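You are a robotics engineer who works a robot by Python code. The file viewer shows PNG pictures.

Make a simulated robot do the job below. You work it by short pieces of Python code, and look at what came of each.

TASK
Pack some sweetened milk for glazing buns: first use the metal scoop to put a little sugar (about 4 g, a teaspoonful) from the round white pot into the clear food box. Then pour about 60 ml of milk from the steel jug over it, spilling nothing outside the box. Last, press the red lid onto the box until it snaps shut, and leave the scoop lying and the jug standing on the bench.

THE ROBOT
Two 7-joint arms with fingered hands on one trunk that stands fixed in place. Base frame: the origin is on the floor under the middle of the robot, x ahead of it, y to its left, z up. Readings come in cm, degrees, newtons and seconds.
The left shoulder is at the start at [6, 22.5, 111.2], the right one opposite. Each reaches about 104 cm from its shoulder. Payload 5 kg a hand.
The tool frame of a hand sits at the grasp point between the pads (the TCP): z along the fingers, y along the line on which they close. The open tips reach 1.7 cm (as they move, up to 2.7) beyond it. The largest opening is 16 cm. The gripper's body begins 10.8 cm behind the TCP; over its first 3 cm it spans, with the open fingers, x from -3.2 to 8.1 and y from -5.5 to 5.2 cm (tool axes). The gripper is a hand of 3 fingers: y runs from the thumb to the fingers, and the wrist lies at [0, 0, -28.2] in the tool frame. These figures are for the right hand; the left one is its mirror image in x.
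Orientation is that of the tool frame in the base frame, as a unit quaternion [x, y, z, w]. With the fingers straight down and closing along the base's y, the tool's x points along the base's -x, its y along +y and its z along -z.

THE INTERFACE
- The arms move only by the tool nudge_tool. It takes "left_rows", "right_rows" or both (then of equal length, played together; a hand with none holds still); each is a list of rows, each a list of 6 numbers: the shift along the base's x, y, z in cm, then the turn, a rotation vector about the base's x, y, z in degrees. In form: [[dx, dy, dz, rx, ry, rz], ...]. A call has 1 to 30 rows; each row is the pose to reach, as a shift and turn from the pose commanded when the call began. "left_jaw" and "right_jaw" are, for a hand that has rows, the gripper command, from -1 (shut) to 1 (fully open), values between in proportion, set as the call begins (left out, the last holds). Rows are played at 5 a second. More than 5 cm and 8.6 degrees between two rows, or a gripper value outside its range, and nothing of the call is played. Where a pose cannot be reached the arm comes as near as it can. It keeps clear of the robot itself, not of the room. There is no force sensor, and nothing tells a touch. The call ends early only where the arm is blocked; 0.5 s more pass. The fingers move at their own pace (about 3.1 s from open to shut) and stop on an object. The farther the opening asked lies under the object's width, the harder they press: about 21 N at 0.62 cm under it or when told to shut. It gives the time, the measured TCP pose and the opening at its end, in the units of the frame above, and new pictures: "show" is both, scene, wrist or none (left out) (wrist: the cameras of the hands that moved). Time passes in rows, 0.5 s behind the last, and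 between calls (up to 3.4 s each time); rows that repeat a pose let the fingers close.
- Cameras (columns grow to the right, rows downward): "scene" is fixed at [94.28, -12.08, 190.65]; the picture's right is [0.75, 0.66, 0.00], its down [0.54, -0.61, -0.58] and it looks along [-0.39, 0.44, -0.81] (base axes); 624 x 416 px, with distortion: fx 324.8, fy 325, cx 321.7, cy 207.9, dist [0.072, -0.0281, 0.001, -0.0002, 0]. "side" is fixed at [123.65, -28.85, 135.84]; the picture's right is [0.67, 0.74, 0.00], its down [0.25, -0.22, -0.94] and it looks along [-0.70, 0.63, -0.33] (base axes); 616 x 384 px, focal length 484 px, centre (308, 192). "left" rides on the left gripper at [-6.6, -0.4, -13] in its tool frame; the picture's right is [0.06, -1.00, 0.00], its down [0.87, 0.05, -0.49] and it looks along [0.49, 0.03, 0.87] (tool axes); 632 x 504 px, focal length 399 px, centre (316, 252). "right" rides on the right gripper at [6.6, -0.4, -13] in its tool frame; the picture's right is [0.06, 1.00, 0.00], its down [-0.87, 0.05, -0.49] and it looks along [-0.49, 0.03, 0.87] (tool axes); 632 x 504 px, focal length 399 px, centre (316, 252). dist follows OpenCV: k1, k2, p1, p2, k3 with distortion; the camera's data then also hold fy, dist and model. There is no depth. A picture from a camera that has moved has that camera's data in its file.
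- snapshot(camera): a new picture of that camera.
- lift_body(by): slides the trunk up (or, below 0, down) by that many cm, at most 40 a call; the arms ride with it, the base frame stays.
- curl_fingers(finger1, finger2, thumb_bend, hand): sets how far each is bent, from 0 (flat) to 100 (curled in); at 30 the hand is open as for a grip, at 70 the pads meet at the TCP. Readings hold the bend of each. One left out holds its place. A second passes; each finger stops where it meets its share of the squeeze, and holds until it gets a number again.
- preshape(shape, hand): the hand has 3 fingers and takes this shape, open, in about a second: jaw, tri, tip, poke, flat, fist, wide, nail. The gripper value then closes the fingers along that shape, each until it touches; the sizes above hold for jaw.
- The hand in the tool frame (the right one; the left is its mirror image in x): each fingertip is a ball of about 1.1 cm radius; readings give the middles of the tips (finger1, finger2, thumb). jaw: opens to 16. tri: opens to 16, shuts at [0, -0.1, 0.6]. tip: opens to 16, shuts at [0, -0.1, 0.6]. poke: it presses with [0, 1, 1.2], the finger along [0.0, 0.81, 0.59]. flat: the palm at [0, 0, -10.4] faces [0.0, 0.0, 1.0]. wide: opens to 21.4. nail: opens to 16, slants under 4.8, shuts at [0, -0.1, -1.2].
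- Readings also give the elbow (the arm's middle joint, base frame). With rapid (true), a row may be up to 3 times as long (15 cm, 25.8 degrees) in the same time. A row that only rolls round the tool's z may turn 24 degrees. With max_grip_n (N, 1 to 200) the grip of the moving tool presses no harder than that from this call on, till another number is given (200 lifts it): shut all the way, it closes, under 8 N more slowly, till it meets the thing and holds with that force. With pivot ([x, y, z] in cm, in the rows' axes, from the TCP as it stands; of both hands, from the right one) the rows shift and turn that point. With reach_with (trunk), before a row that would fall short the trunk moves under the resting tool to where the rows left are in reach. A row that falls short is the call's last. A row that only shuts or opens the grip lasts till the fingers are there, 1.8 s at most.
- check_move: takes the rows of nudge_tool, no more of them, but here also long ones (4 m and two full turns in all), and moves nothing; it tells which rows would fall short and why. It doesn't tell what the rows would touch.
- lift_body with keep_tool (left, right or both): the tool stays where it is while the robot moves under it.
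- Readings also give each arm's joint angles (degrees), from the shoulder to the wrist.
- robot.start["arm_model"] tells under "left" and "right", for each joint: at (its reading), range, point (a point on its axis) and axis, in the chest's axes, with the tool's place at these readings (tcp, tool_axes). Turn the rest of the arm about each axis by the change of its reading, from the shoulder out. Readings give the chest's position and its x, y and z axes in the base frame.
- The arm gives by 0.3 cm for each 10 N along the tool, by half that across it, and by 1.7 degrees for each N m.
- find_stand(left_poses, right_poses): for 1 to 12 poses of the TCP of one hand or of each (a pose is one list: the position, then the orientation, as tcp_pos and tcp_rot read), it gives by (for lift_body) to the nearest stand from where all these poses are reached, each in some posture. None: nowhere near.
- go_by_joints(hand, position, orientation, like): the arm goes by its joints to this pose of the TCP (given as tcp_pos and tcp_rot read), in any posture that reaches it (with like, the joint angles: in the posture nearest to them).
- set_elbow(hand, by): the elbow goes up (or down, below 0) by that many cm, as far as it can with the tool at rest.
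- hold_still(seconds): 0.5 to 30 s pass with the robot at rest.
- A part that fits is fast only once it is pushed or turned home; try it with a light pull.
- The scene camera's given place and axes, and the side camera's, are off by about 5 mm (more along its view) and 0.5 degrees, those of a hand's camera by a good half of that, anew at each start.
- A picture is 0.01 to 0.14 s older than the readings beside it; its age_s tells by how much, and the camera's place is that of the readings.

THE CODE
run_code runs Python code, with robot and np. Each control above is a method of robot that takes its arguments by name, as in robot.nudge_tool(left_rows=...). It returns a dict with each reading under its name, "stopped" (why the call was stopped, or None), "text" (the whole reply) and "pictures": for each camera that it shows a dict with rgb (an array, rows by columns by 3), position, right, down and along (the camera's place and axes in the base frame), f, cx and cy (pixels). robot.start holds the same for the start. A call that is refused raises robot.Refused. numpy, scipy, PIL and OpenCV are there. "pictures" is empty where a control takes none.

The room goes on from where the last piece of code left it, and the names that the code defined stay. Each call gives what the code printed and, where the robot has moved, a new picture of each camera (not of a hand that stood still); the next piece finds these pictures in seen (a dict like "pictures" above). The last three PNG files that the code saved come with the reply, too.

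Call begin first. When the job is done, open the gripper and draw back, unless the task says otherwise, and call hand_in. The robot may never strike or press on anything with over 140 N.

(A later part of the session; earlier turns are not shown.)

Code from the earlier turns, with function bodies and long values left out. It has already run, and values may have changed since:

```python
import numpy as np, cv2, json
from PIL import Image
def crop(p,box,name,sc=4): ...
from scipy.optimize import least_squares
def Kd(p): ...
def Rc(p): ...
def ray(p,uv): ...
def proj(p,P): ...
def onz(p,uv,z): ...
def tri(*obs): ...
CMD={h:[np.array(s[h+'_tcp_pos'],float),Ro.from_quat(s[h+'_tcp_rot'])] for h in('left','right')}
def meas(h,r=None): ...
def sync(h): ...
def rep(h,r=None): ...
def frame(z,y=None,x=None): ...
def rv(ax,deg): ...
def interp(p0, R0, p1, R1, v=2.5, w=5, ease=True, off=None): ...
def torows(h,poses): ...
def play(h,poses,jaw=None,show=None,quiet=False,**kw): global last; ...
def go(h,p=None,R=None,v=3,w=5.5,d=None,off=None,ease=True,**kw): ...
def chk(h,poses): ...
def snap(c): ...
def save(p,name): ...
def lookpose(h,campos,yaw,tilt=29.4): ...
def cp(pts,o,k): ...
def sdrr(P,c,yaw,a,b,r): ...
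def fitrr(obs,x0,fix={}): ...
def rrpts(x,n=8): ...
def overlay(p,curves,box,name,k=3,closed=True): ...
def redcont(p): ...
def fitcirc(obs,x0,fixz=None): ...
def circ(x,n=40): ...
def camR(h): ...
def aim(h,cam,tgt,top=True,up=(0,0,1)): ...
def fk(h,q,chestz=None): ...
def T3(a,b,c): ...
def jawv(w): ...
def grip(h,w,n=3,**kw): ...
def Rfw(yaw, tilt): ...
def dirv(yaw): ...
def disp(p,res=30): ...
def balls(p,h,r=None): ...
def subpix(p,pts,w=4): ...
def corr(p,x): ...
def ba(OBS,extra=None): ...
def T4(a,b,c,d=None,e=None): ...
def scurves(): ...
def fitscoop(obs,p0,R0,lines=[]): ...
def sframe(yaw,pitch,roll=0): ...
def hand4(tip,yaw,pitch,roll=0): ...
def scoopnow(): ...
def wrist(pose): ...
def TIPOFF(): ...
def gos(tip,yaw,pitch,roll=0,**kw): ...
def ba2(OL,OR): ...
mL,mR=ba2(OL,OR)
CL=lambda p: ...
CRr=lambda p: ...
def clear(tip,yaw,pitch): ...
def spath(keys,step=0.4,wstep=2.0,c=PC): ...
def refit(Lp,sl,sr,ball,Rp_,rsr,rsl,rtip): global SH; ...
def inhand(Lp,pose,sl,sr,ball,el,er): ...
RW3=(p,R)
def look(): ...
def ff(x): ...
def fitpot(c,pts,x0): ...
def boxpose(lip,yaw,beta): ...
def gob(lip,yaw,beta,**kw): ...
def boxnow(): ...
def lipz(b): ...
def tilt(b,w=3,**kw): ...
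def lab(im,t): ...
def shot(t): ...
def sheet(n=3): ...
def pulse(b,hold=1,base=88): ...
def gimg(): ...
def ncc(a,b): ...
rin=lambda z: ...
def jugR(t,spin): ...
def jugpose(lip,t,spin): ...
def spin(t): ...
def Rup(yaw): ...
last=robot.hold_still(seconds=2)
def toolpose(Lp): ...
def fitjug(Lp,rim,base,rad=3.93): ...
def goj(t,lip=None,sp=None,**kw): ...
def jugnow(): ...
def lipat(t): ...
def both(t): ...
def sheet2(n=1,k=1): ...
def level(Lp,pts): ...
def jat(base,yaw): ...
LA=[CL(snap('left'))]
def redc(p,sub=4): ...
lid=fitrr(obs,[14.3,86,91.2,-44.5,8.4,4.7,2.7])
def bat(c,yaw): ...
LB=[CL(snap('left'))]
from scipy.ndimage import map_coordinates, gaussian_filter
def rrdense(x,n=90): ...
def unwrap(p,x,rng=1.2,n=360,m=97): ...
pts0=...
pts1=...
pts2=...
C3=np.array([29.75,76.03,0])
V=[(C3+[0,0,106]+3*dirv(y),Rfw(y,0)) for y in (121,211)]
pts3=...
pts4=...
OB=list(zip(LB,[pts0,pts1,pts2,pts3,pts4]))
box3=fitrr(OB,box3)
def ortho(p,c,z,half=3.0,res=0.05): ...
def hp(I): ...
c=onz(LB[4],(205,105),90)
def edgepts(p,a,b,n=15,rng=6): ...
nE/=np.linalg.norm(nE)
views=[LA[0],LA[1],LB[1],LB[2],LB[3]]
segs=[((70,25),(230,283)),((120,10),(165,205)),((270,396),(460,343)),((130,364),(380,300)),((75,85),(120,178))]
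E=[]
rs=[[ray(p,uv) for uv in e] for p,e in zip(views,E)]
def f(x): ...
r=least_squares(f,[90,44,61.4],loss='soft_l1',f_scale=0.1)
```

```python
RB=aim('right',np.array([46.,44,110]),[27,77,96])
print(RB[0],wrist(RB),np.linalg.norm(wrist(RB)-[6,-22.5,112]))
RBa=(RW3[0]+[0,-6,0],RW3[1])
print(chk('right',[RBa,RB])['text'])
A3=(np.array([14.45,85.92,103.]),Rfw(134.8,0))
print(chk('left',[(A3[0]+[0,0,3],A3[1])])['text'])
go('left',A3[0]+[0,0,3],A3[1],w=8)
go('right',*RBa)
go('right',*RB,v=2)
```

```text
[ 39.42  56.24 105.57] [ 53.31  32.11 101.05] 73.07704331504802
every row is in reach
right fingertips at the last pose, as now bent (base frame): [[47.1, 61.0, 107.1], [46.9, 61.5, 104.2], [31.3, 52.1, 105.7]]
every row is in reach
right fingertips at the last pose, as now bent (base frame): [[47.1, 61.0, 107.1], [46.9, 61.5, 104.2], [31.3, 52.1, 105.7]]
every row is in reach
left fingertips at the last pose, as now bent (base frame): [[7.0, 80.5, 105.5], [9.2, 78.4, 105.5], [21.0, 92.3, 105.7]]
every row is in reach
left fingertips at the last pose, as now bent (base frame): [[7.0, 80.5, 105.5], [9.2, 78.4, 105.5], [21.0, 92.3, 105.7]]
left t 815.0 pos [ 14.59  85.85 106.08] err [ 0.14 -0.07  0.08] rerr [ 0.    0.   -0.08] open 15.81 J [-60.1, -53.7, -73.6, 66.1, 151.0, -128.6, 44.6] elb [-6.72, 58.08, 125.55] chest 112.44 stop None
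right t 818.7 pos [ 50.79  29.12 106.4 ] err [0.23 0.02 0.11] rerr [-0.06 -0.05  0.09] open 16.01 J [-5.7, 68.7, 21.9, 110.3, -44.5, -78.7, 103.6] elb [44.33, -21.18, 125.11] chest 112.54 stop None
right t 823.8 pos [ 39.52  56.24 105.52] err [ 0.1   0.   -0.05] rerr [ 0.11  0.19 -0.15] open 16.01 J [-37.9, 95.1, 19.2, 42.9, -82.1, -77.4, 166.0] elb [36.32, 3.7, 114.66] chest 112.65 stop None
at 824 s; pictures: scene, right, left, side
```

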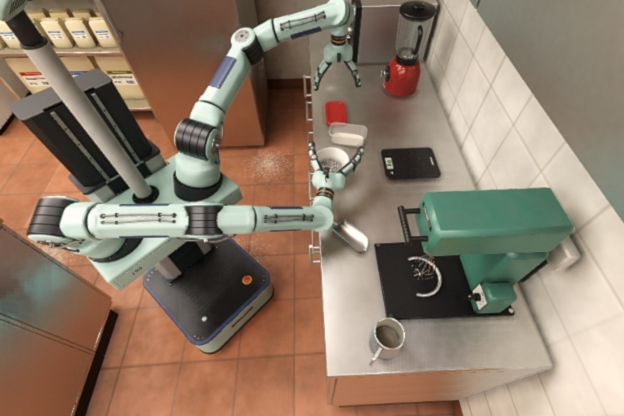

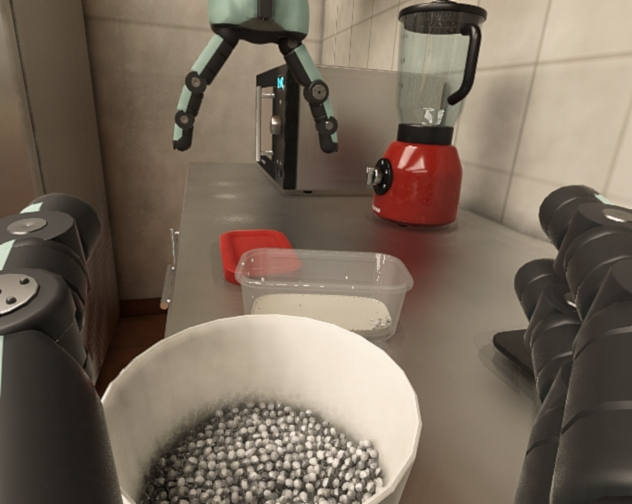

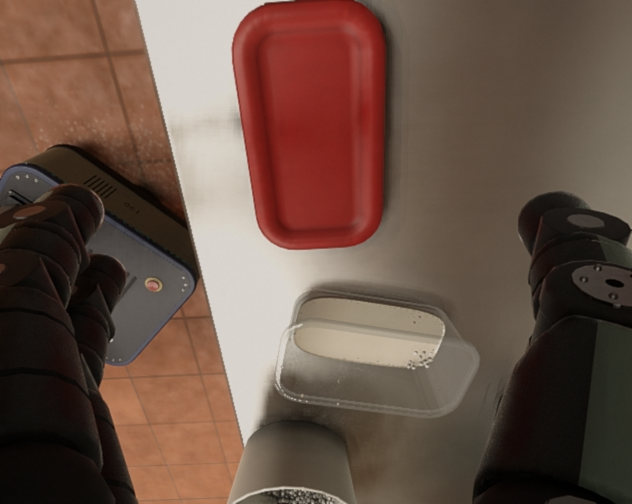

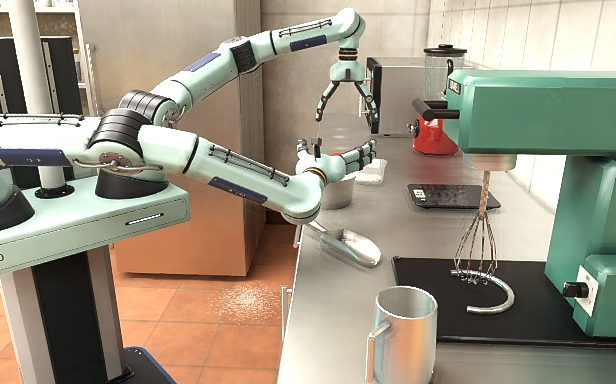

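```python
LA.append(CL(snap('left')));q=CRr(snap('right'))
def lidedge(p,x,n=120,rng=0.8,skip=None):
    P=rrdense(x,n);T=np.roll(P,-1,0)-np.roll(P,1,0);T/=np.linalg.norm(T,axis=1)[:,None];N=np.stack([T[:,1],-T[:,0],0*T[:,0]],1)
    d=np.linspace(-rng,rng,81);im=p['rgb'].astype(float);f=im[...,0]-0.5*(im[...,1]+im[...,2]);H,W=f.shape;out=[]
    for i in range(n):
        uv=proj(p,P[i]+d[:,None]*N[i])
        if uv.min()<1 or uv[:,0].max()>W-2 or uv[:,1].max()>H-2: continue
        r=map_coordinates(im[...,0],[uv[:,1],uv[:,0]],order=1);g=map_coordinates(im[...,1],[uv[:,1],uv[:,0]],order=1)
        s=r-g
        if s[:10].mean()<45 or s[-10:].mean()>25: continue
        k=np.where(s>0.5*(s[10:25].mean()+s[-10:].mean()))[0]
        if len(k): out.append(uv[k[-1]])
    return np.array(out)
obs=[(p,lidedge(p,lid)) for p in LA];print([len(o[1]) for o in obs])
lid=fitrr(obs,lid)
for o in obs: fitrr([o],lid,dict(z=lid[2],a=lid[4],b=lid[5],r=lid[6]))
l0=lid.copy();l0[2]=90
overlay(q,[rrpts(lid),rrpts(l0),rrpts(box3)],(205,215,425,325),'a.png',6)
crop(q,(205,215,425,325),'b.png',6)
```

```text
[120, 101, 101]
{'cx': 14.35, 'cy': 85.83, 'z': 91.27, 'yaw': -44.89, 'a': 8.47, 'b': 4.86, 'r': 2.94} rms 0.044
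{'cx': 14.38, 'cy': 85.87, 'z': 91.27, 'yaw': -44.98, 'a': 8.47, 'b': 4.86, 'r': 2.94} rms 0.014
{'cx': 14.33, 'cy': 85.77, 'z': 91.27, 'yaw': -44.69, 'a': 8.47, 'b': 4.86, 'r': 2.94} rms 0.022
{'cx': 14.33, 'cy': 85.85, 'z': 91.27, 'yaw': -44.95, 'a': 8.47, 'b': 4.86, 'r': 2.94} rms 0.013
at 824 s; pictures: a.png, b.png
```

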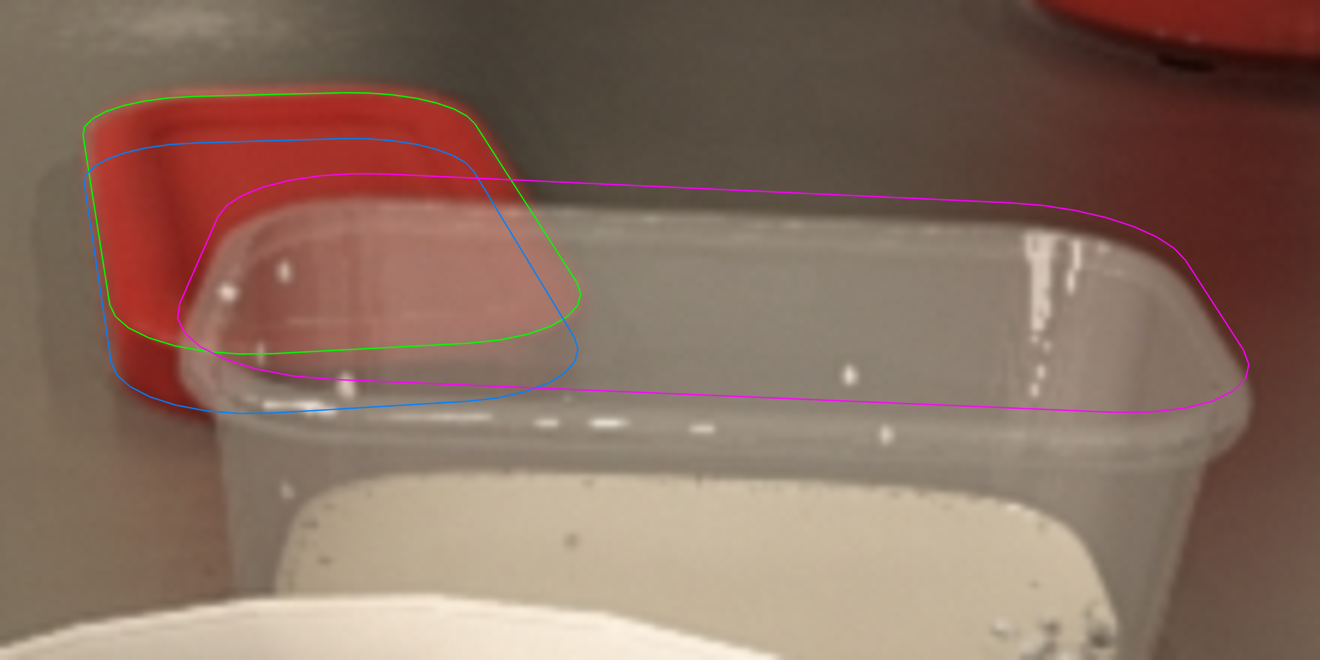

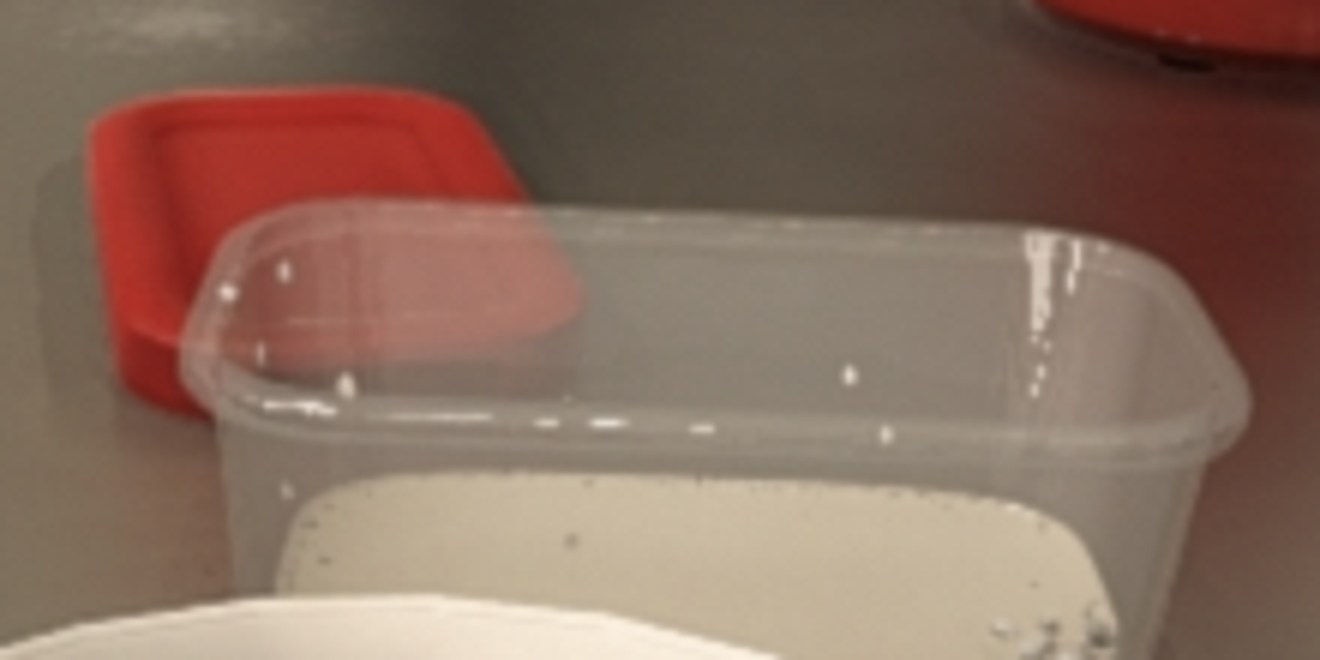

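```python
RL=Rfw(135.05,0)
ytool=RL.apply([0,1,0])
RL=rv(np.cross([0,0,1],-ytool),0.7)*RL
print('thumb side dz',RL.apply([0,-6,0.49])[2],RL.apply([0,5.9,0.65])[2])
PL=np.array([14.35,85.84,91.75])
print(chk('left',[(PL+[0,0,5],RL),(PL,RL)])['text'])
go('left',PL+[0,0,6],RL,jaw=jawv(11.6),v=2)
go('left',PL+[0,0,1.0],RL,v=1)
def tips(h='left'):
    p,R=meas(h);return p+R.apply(np.array(last[h+'_fingertips']))
print(last['left_fingertips'],tips())
q=CRr(snap('right'));crop(q,(170,170,370,320),'a.png',6)
```

```text
thumb side dz -0.5632654361451046 -0.5778711853513357
every row is in reach
left fingertips at the last pose, as now bent (base frame): [[7.0, 80.4, 91.4], [9.1, 78.3, 91.4], [20.9, 92.3, 91.3]]
every row is in reach
left fingertips at the last pose, as now bent (base frame): [[7.0, 80.4, 91.4], [9.1, 78.3, 91.4], [20.9, 92.3, 91.3]]
left t 825.6 pos [14.44 85.78 97.89] err [ 0.09 -0.06  0.14] rerr [ 0.01 -0.17  0.13] open 11.62 J [-59.9, -62.0, -74.0, 72.7, 141.1, -123.2, 45.0] elb [-8.41, 59.37, 120.23] chest 112.6 stop None
left t 827.5 pos [14.46 85.71 92.95] err [ 0.11 -0.13  0.2 ] rerr [ 0.12 -0.21  0.13] open 11.41 J [-60.1, -66.5, -74.7, 75.1, 135.3, -120.2, 44.4] elb [-9.16, 59.9, 116.83] chest 112.25 stop None
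[[-1.42, 6.8, 0.62], [1.4, 6.88, 0.69], [0.03, -7.04, 0.4]] [[ 8.66 81.88 92.38]
 [10.6  79.84 92.32]
 [19.44 90.68 92.49]]
at 828 s; pictures: scene, left, side, a.png
```

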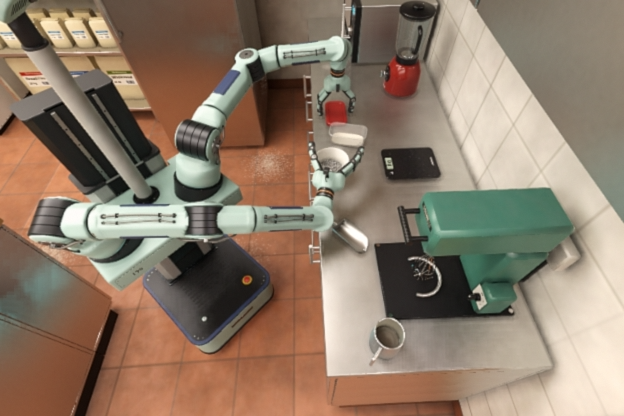

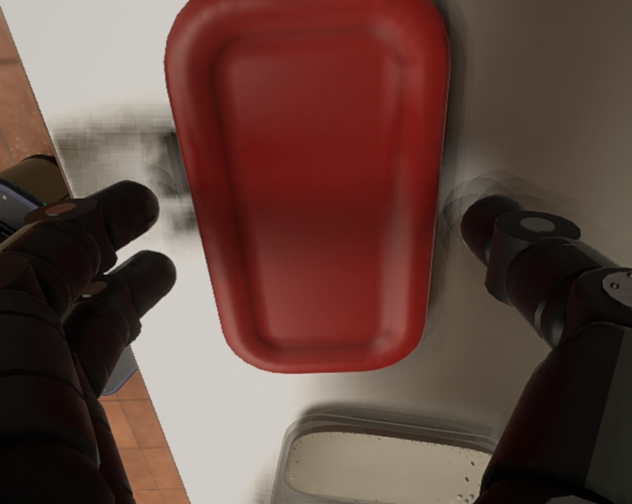

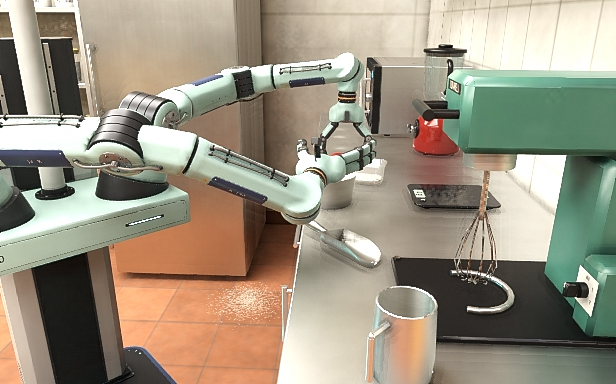

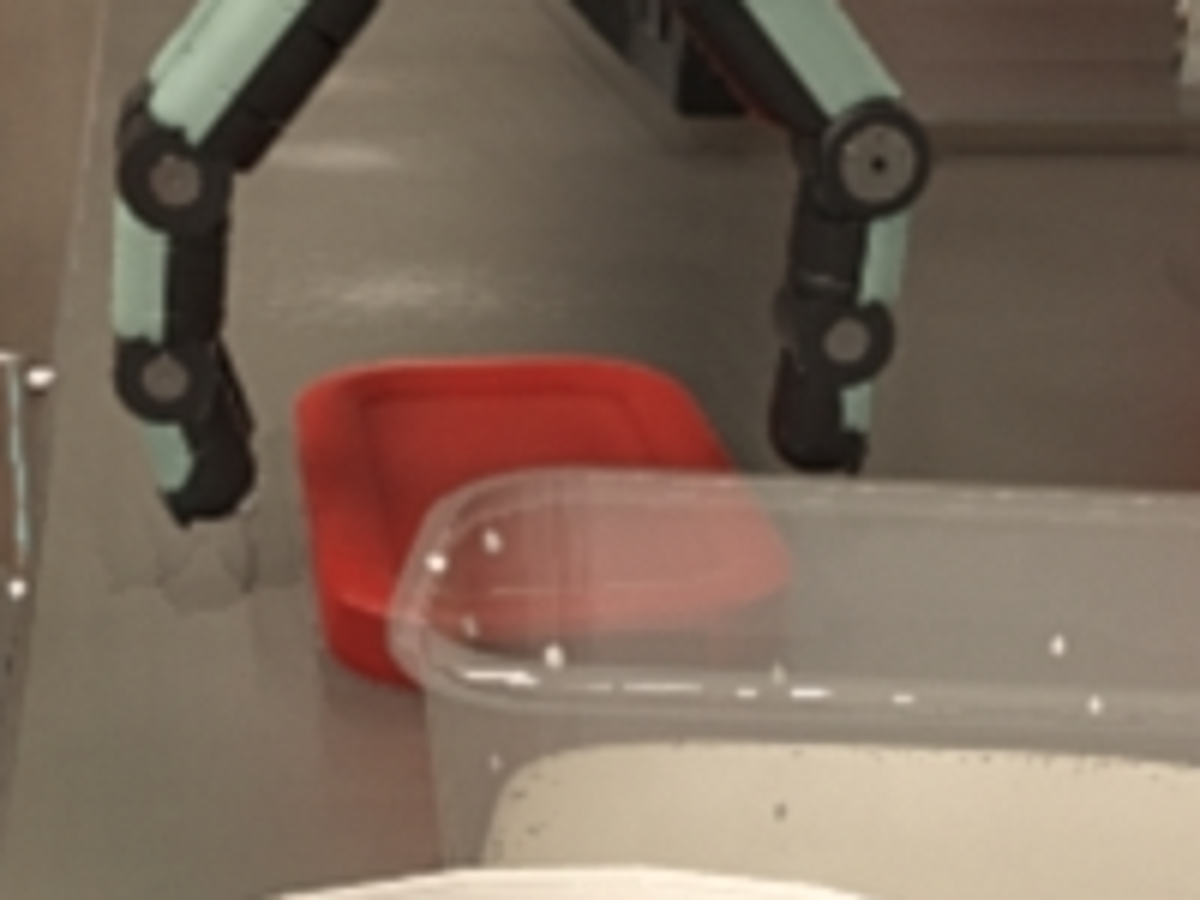

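```python
grip('left',10.6,3)
go('left',PL+[0,0,-0.15],RL,v=0.3)
print(last['left_fingertips'],tips())
l0=CL(snap('left'));q0=CRr(snap('right'))
grip('left',0,6,max_grip_n=7)
print(last['left_fingertips'],tips())
l1=CL(snap('left'));q1=CRr(snap('right'))
Image.fromarray(np.hstack([q0['rgb'][190:300,180:340],q1['rgb'][190:300,180:340]])).resize((1600,550),Image.BICUBIC).save('a.png')
```

```text
left t 828.7 pos [14.46 85.72 92.95] err [ 0.11 -0.12  0.2 ] rerr [ 0.12 -0.21  0.13] open 10.62 J [-60.1, -66.6, -74.7, 75.1, 135.3, -120.2, 44.4] elb [-9.16, 59.9, 116.83] chest 112.25 stop None
left t 830.3 pos [14.42 85.79 91.83] err [ 0.07 -0.05  0.23] rerr [ 0.01 -0.17  0.13] open 10.62 J [-60.4, -69.3, -73.9, 75.8, 132.7, -120.5, 44.8] elb [-9.09, 59.94, 115.6] chest 113.16 stop None
[[-1.52, 6.39, 0.61], [1.47, 6.39, 0.59], [-0.01, -6.49, 0.49]] [[ 8.83 82.32 91.28]
 [10.96 80.22 91.31]
 [18.98 90.4  91.28]]
left t 831.7 pos [14.4  85.79 91.83] err [ 0.05 -0.05  0.23] rerr [-0.1  -0.13  0.13] open 9.26 J [-60.5, -69.3, -74.0, 75.7, 132.8, -120.6, 44.8] elb [-9.09, 59.94, 115.6] chest 113.16 stop None
[[-1.48, 5.57, 0.53], [1.47, 5.72, 0.61], [-0.04, -5.95, 0.49]] [[ 9.42 82.88 91.36]
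 [11.41 80.69 91.29]
 [18.56 90.03 91.27]]
at 832 s; pictures: scene, left, side, a.png
```

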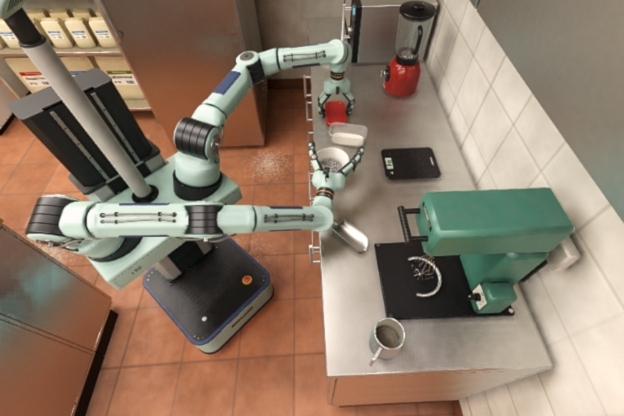

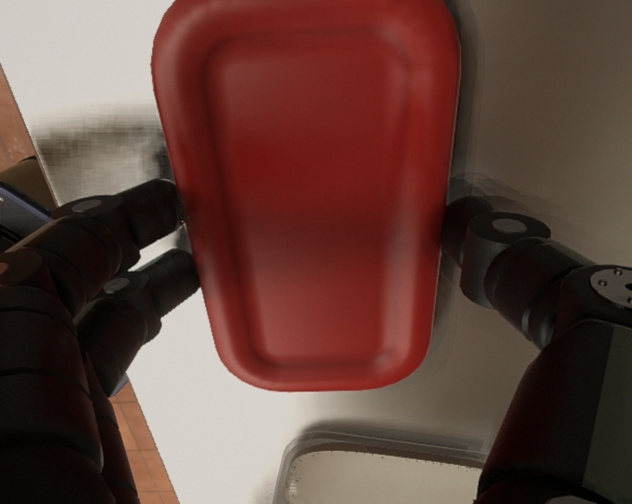

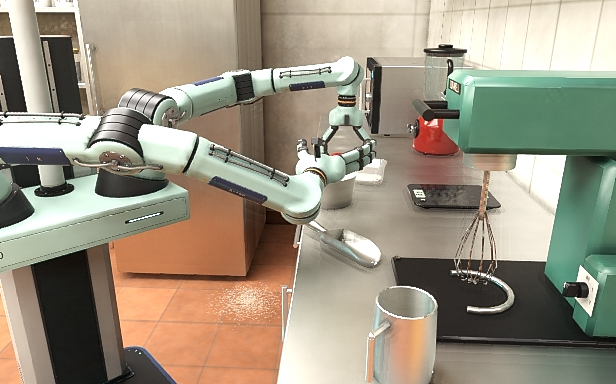

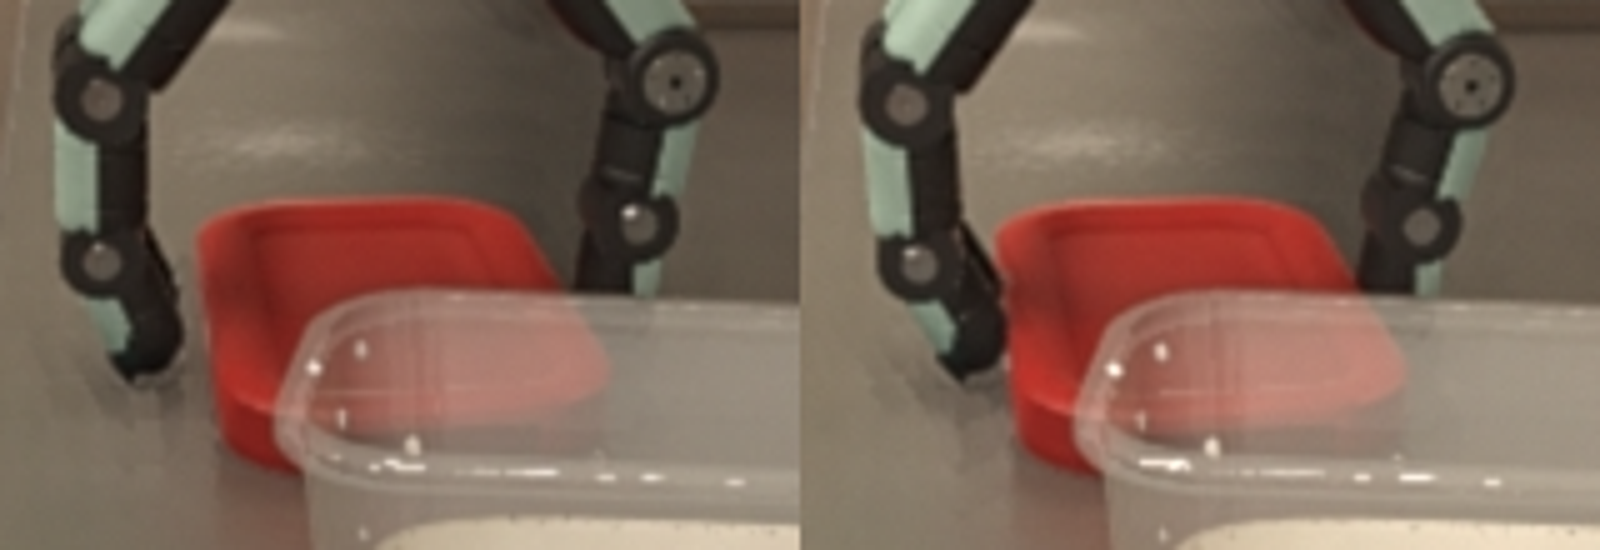

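```python
def fitlid(l,x0): return fitrr([(l,lidedge(l,x0))],x0,dict(z=x0[2],a=lid[4],b=lid[5],r=lid[6]))
x=fitlid(l1,lid)
fitrr([(l1,lidedge(l1,x))],x,dict(a=lid[4],b=lid[5],r=lid[6]))
pt,Rt=toolpose(l1) if False else meas('left')
LH=[Rt.inv().apply(x[:3]-pt),Rt.inv()*rv([0,0,1],x[3]+180)]
print(LH[0],LH[1].as_rotvec(degrees=True))
go('left',d=np.array([0,0,2.0]),v=0.4)
l2=CL(snap('left'));q2=CRr(snap('right'))
print(last['left_fingertips'])
Image.fromarray(np.hstack([q1['rgb'][170:300,180:340],q2['rgb'][170:300,180:340]])).resize((1600,650),Image.BICUBIC).save('a.png')
Image.fromarray(np.dstack([l1['rgb'][...,0],l2['rgb'][...,0],l2['rgb'][...,0]])).resize((1264,1008)).save('b.png')
```

```text
{'cx': 14.41, 'cy': 85.79, 'z': 91.27, 'yaw': -45.05, 'a': 8.47, 'b': 4.86, 'r': 2.94} rms 0.028
{'cx': 14.38, 'cy': 85.83, 'z': 91.31, 'yaw': -45.06, 'a': 8.47, 'b': 4.86, 'r': 2.94} rms 0.03
[ 0.01 -0.02  0.56] [ -0.37 179.84   1.07]
left t 833.5 pos [14.33 85.81 93.67] err [-0.02 -0.03  0.07] rerr [ 0.12 -0.21  0.13] open 9.19 J [-60.1, -67.1, -73.9, 75.1, 135.1, -121.1, 44.8] elb [-8.88, 59.46, 117.26] chest 113.16 stop None
[[-1.48, 5.57, 0.53], [1.44, 5.59, 0.59], [-0.04, -5.95, 0.49]]
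at 833 s; pictures: scene, left, side, a.png, b.png
```

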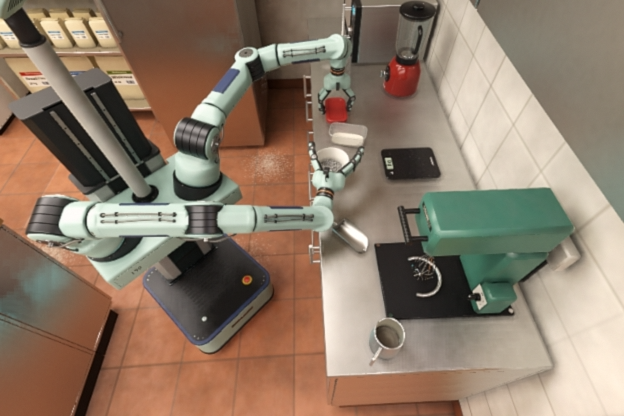

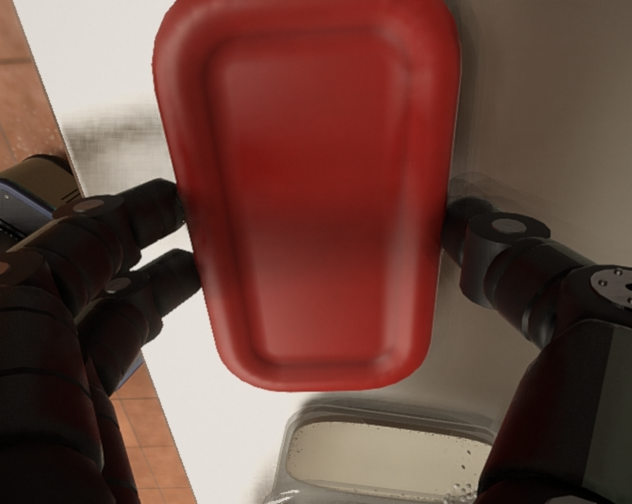

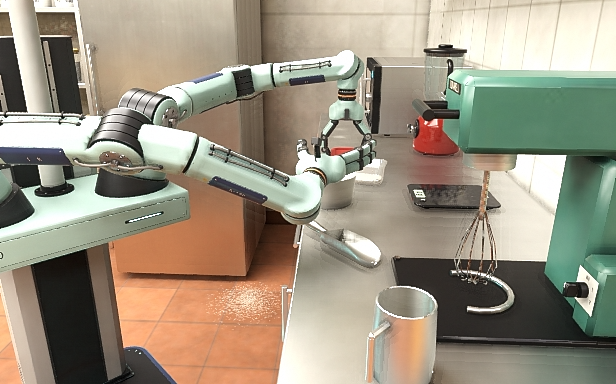

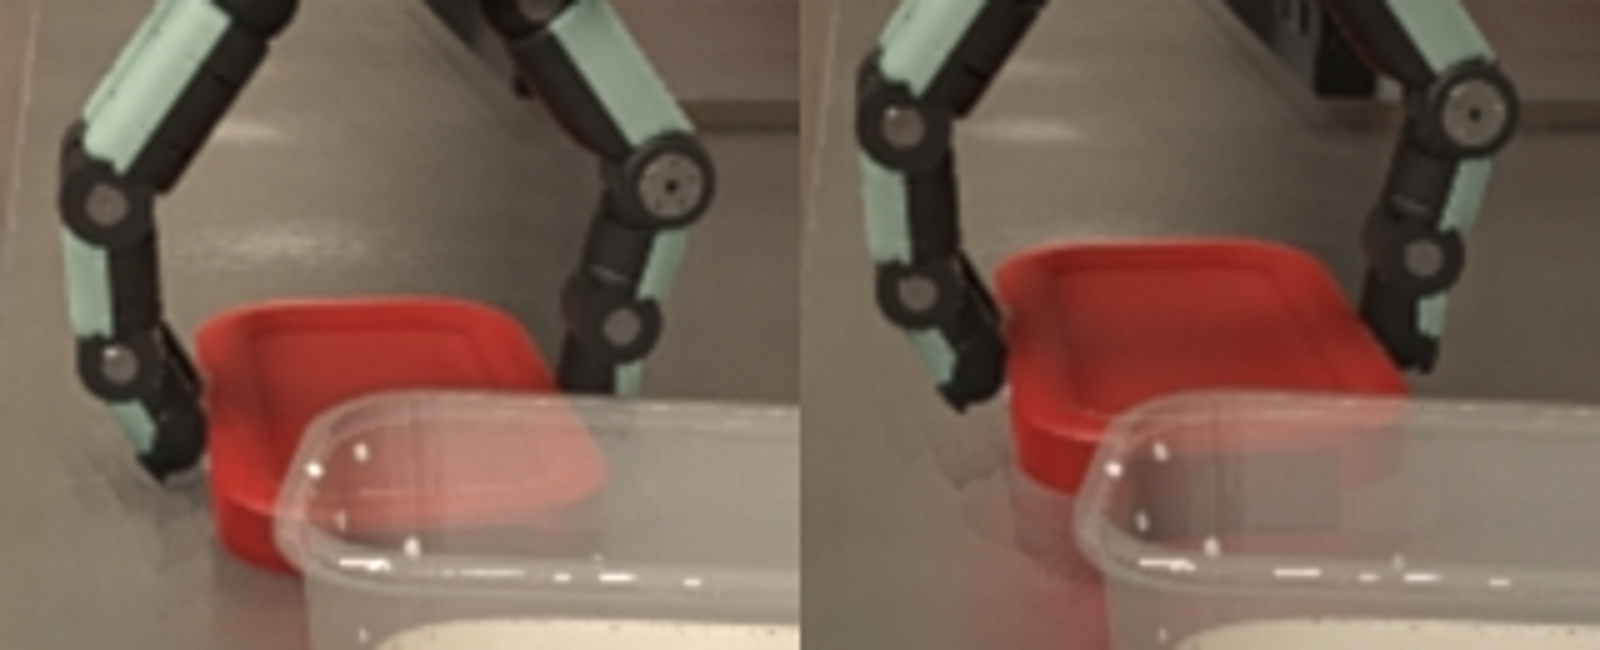

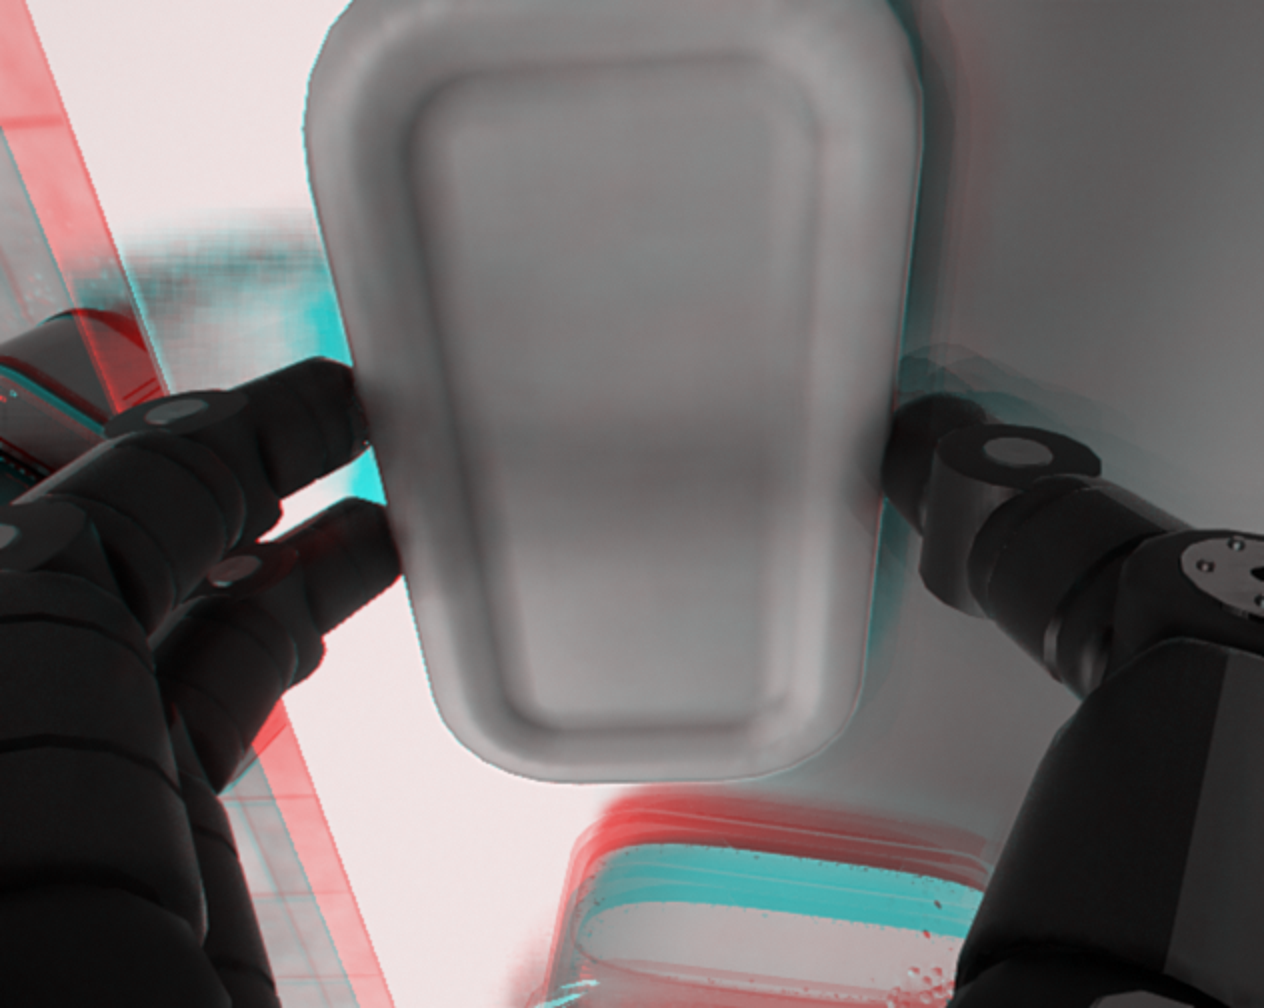

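```python
LH[0][1]=-0.08
def lat(zb,c=box3[:2],yaw=box3[3]):
    R=rv([0,0,1],yaw)*LH[1].inv();return np.array([c[0],c[1],zb+1.27])-R.apply(LH[0]),R
print(chk('left',[(CMD['left'][0]+[0,0,8],RL),lat(100),lat(95)])['text'])
go('left',d=np.array([0,0,8.0]),v=1.2)
go('left',*lat(100),v=1.5,w=4)
go('left',*lat(97.8),v=0.7)
l3=CL(snap('left'));q3=CRr(snap('right'))
def lidnow(measured=True):
    p,R=meas('left') if measured else CMD['left'];return p+R.apply(LH[0]),R*LH[1]
def lidcurves():
    c,R=lidnow();return [c+R.apply(rrpts([0,0,dz,0,8.47,4.86,2.94])) for dz in (0,-1.27)]
bx=box3.copy();bx[2]=95.65
overlay(q3,lidcurves()+[rrpts(bx)],(215,180,435,330),'a.png',6)
crop(q3,(215,180,435,330),'b.png',6)
Image.fromarray(np.dstack([l1['rgb'][...,0],l3['rgb'][...,0],l3['rgb'][...,0]])).save('c.png')
print(lidnow()[0],lidnow()[1].as_euler('zyx',degrees=True))
```

```text
every row is in reach
left fingertips at the last pose, as now bent (base frame): [[28.0, 81.6, 96.4], [25.5, 80.0, 96.5], [32.8, 70.9, 96.4]]
every row is in reach
left fingertips at the last pose, as now bent (base frame): [[28.0, 81.6, 96.4], [25.5, 80.0, 96.5], [32.8, 70.9, 96.4]]
left t 835.7 pos [ 14.38  85.81 101.72] err [ 0.03 -0.03  0.12] rerr [ 0.12 -0.21  0.13] open 9.19 J [-59.9, -58.3, -73.9, 70.1, 145.5, -125.5, 45.0] elb [-7.64, 58.79, 122.82] chest 112.82 stop None
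left t 844.0 pos [ 29.72  76.07 101.88] err [ 0.06 -0.03  0.05] rerr [-0.07  0.11  0.28] open 9.19 J [-72.6, -62.5, -68.6, 85.3, 147.3, -135.2, -26.1] elb [-1.24, 61.39, 119.91] chest 113.14 stop None
left t 845.5 pos [29.74 75.99 99.7 ] err [ 0.08 -0.11  0.07] rerr [-0.18  0.08  0.17] open 9.19 J [-72.6, -64.7, -69.2, 86.7, 144.4, -133.9, -26.6] elb [-1.28, 61.87, 118.5] chest 113.14 stop None
[29.77 75.92 99.14] [31.23  0.08 -0.18]
at 845 s; pictures: scene, left, side, a.png, b.png, c.png
```

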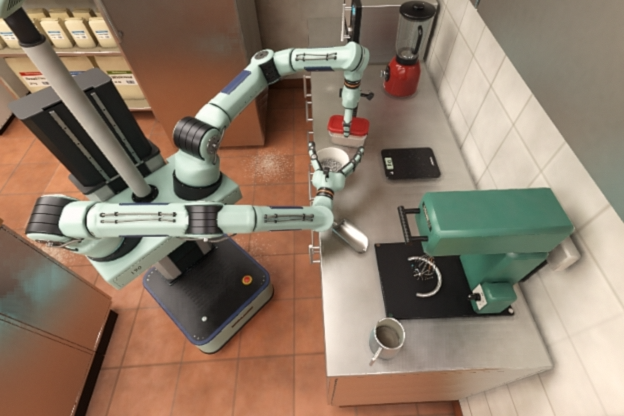

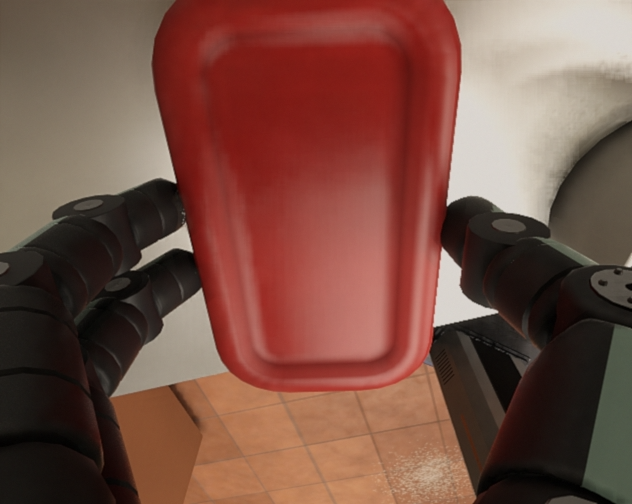

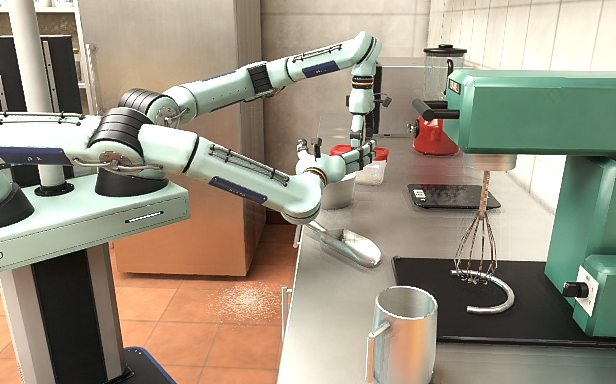

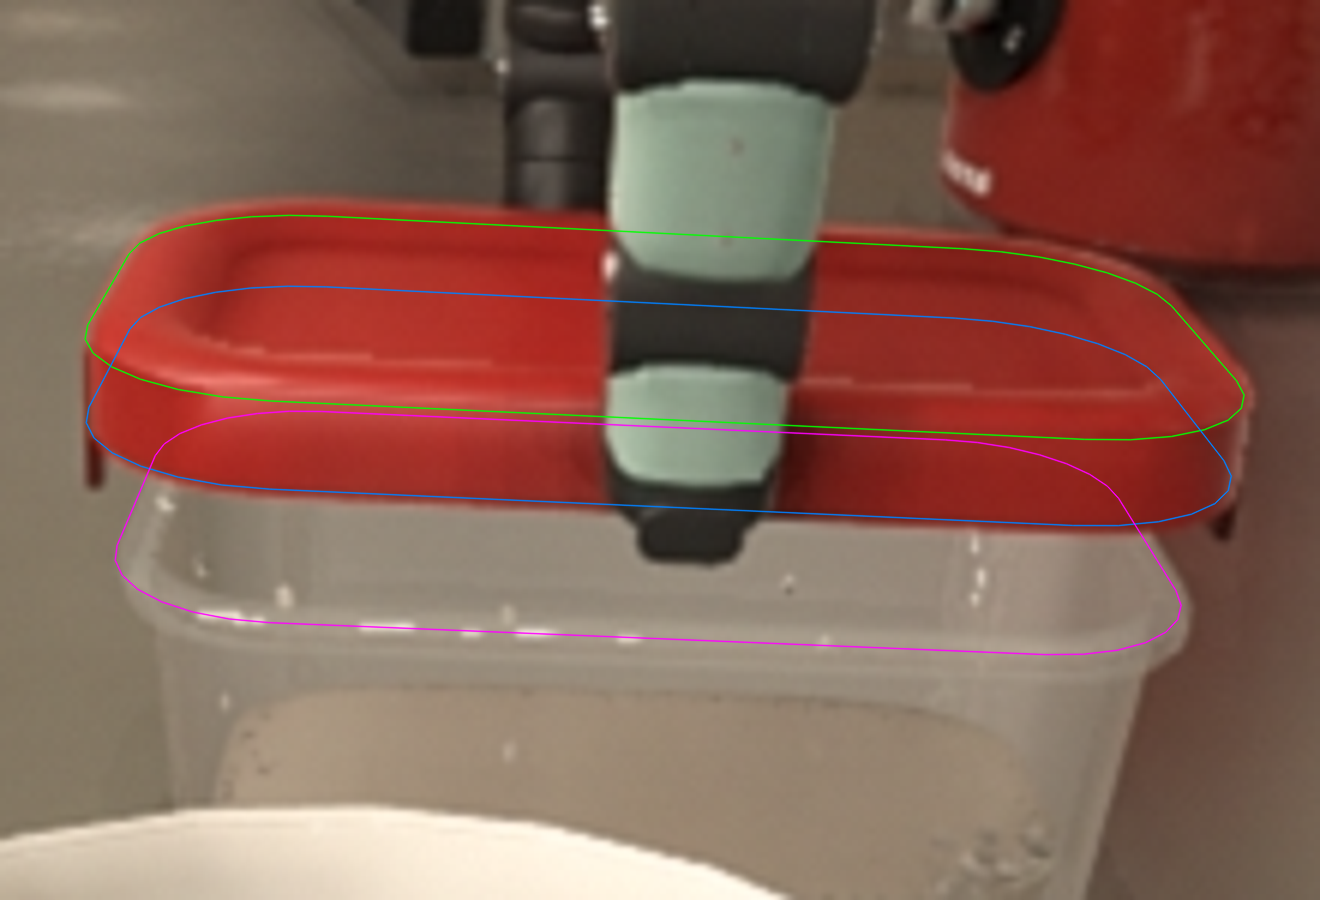

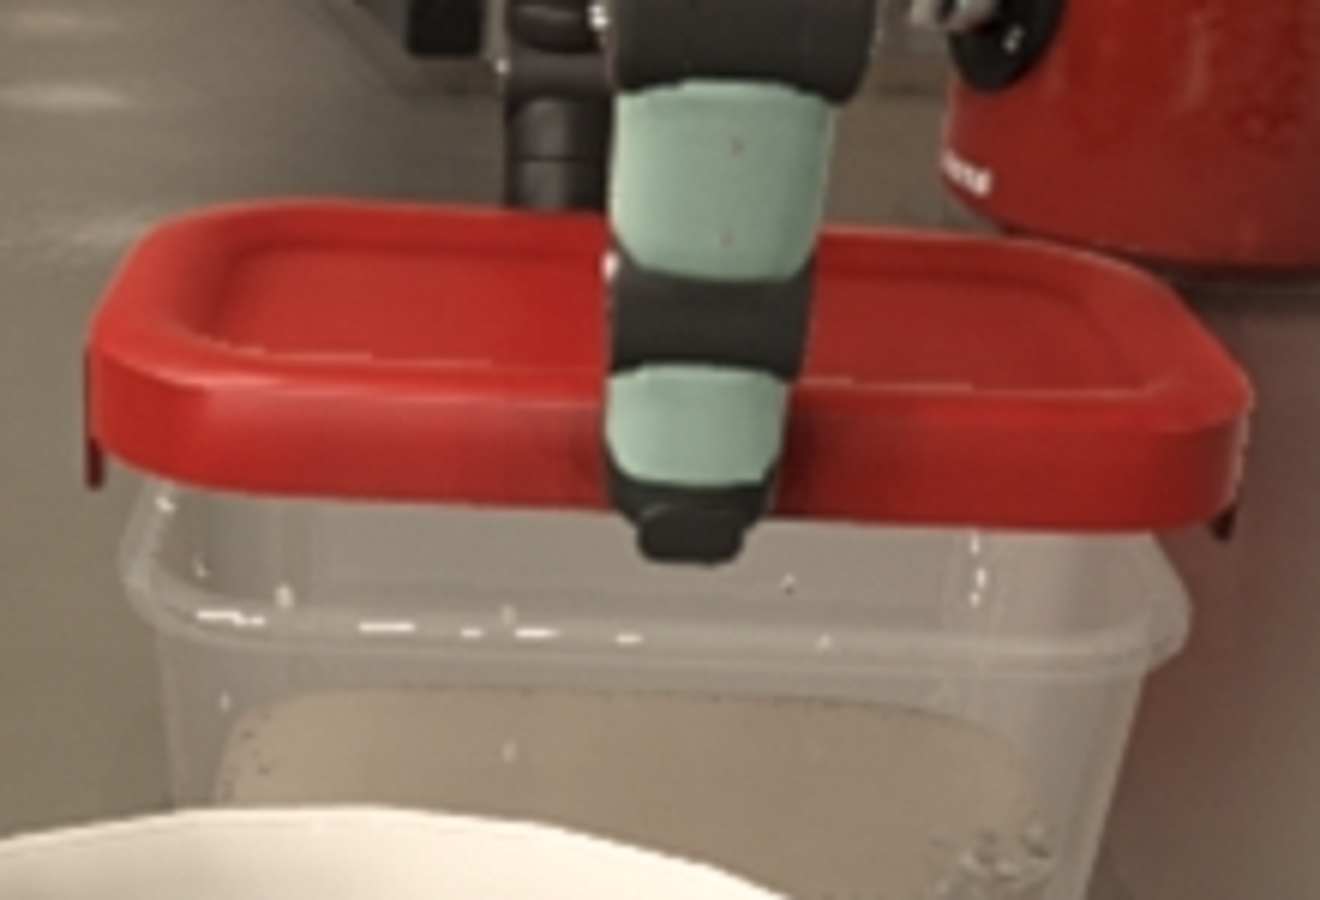

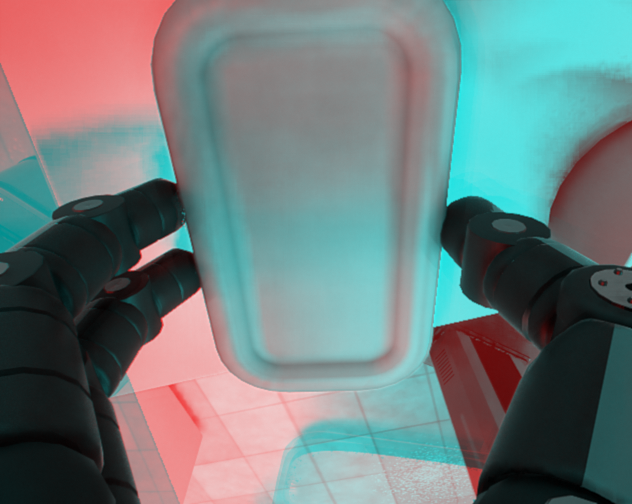

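```python
overlay(LA[2],[rrpts(box3),rrpts(bx)],(260,275,500,435),'a.png',5)
overlay(l2,[rrpts(box3),rrpts(bx)],(260,380,500,504),'b.png',5)
crop(LA[2],(260,275,500,435),'c.png',5)
```

```text
at 845 s; pictures: a.png, b.png, c.png
```

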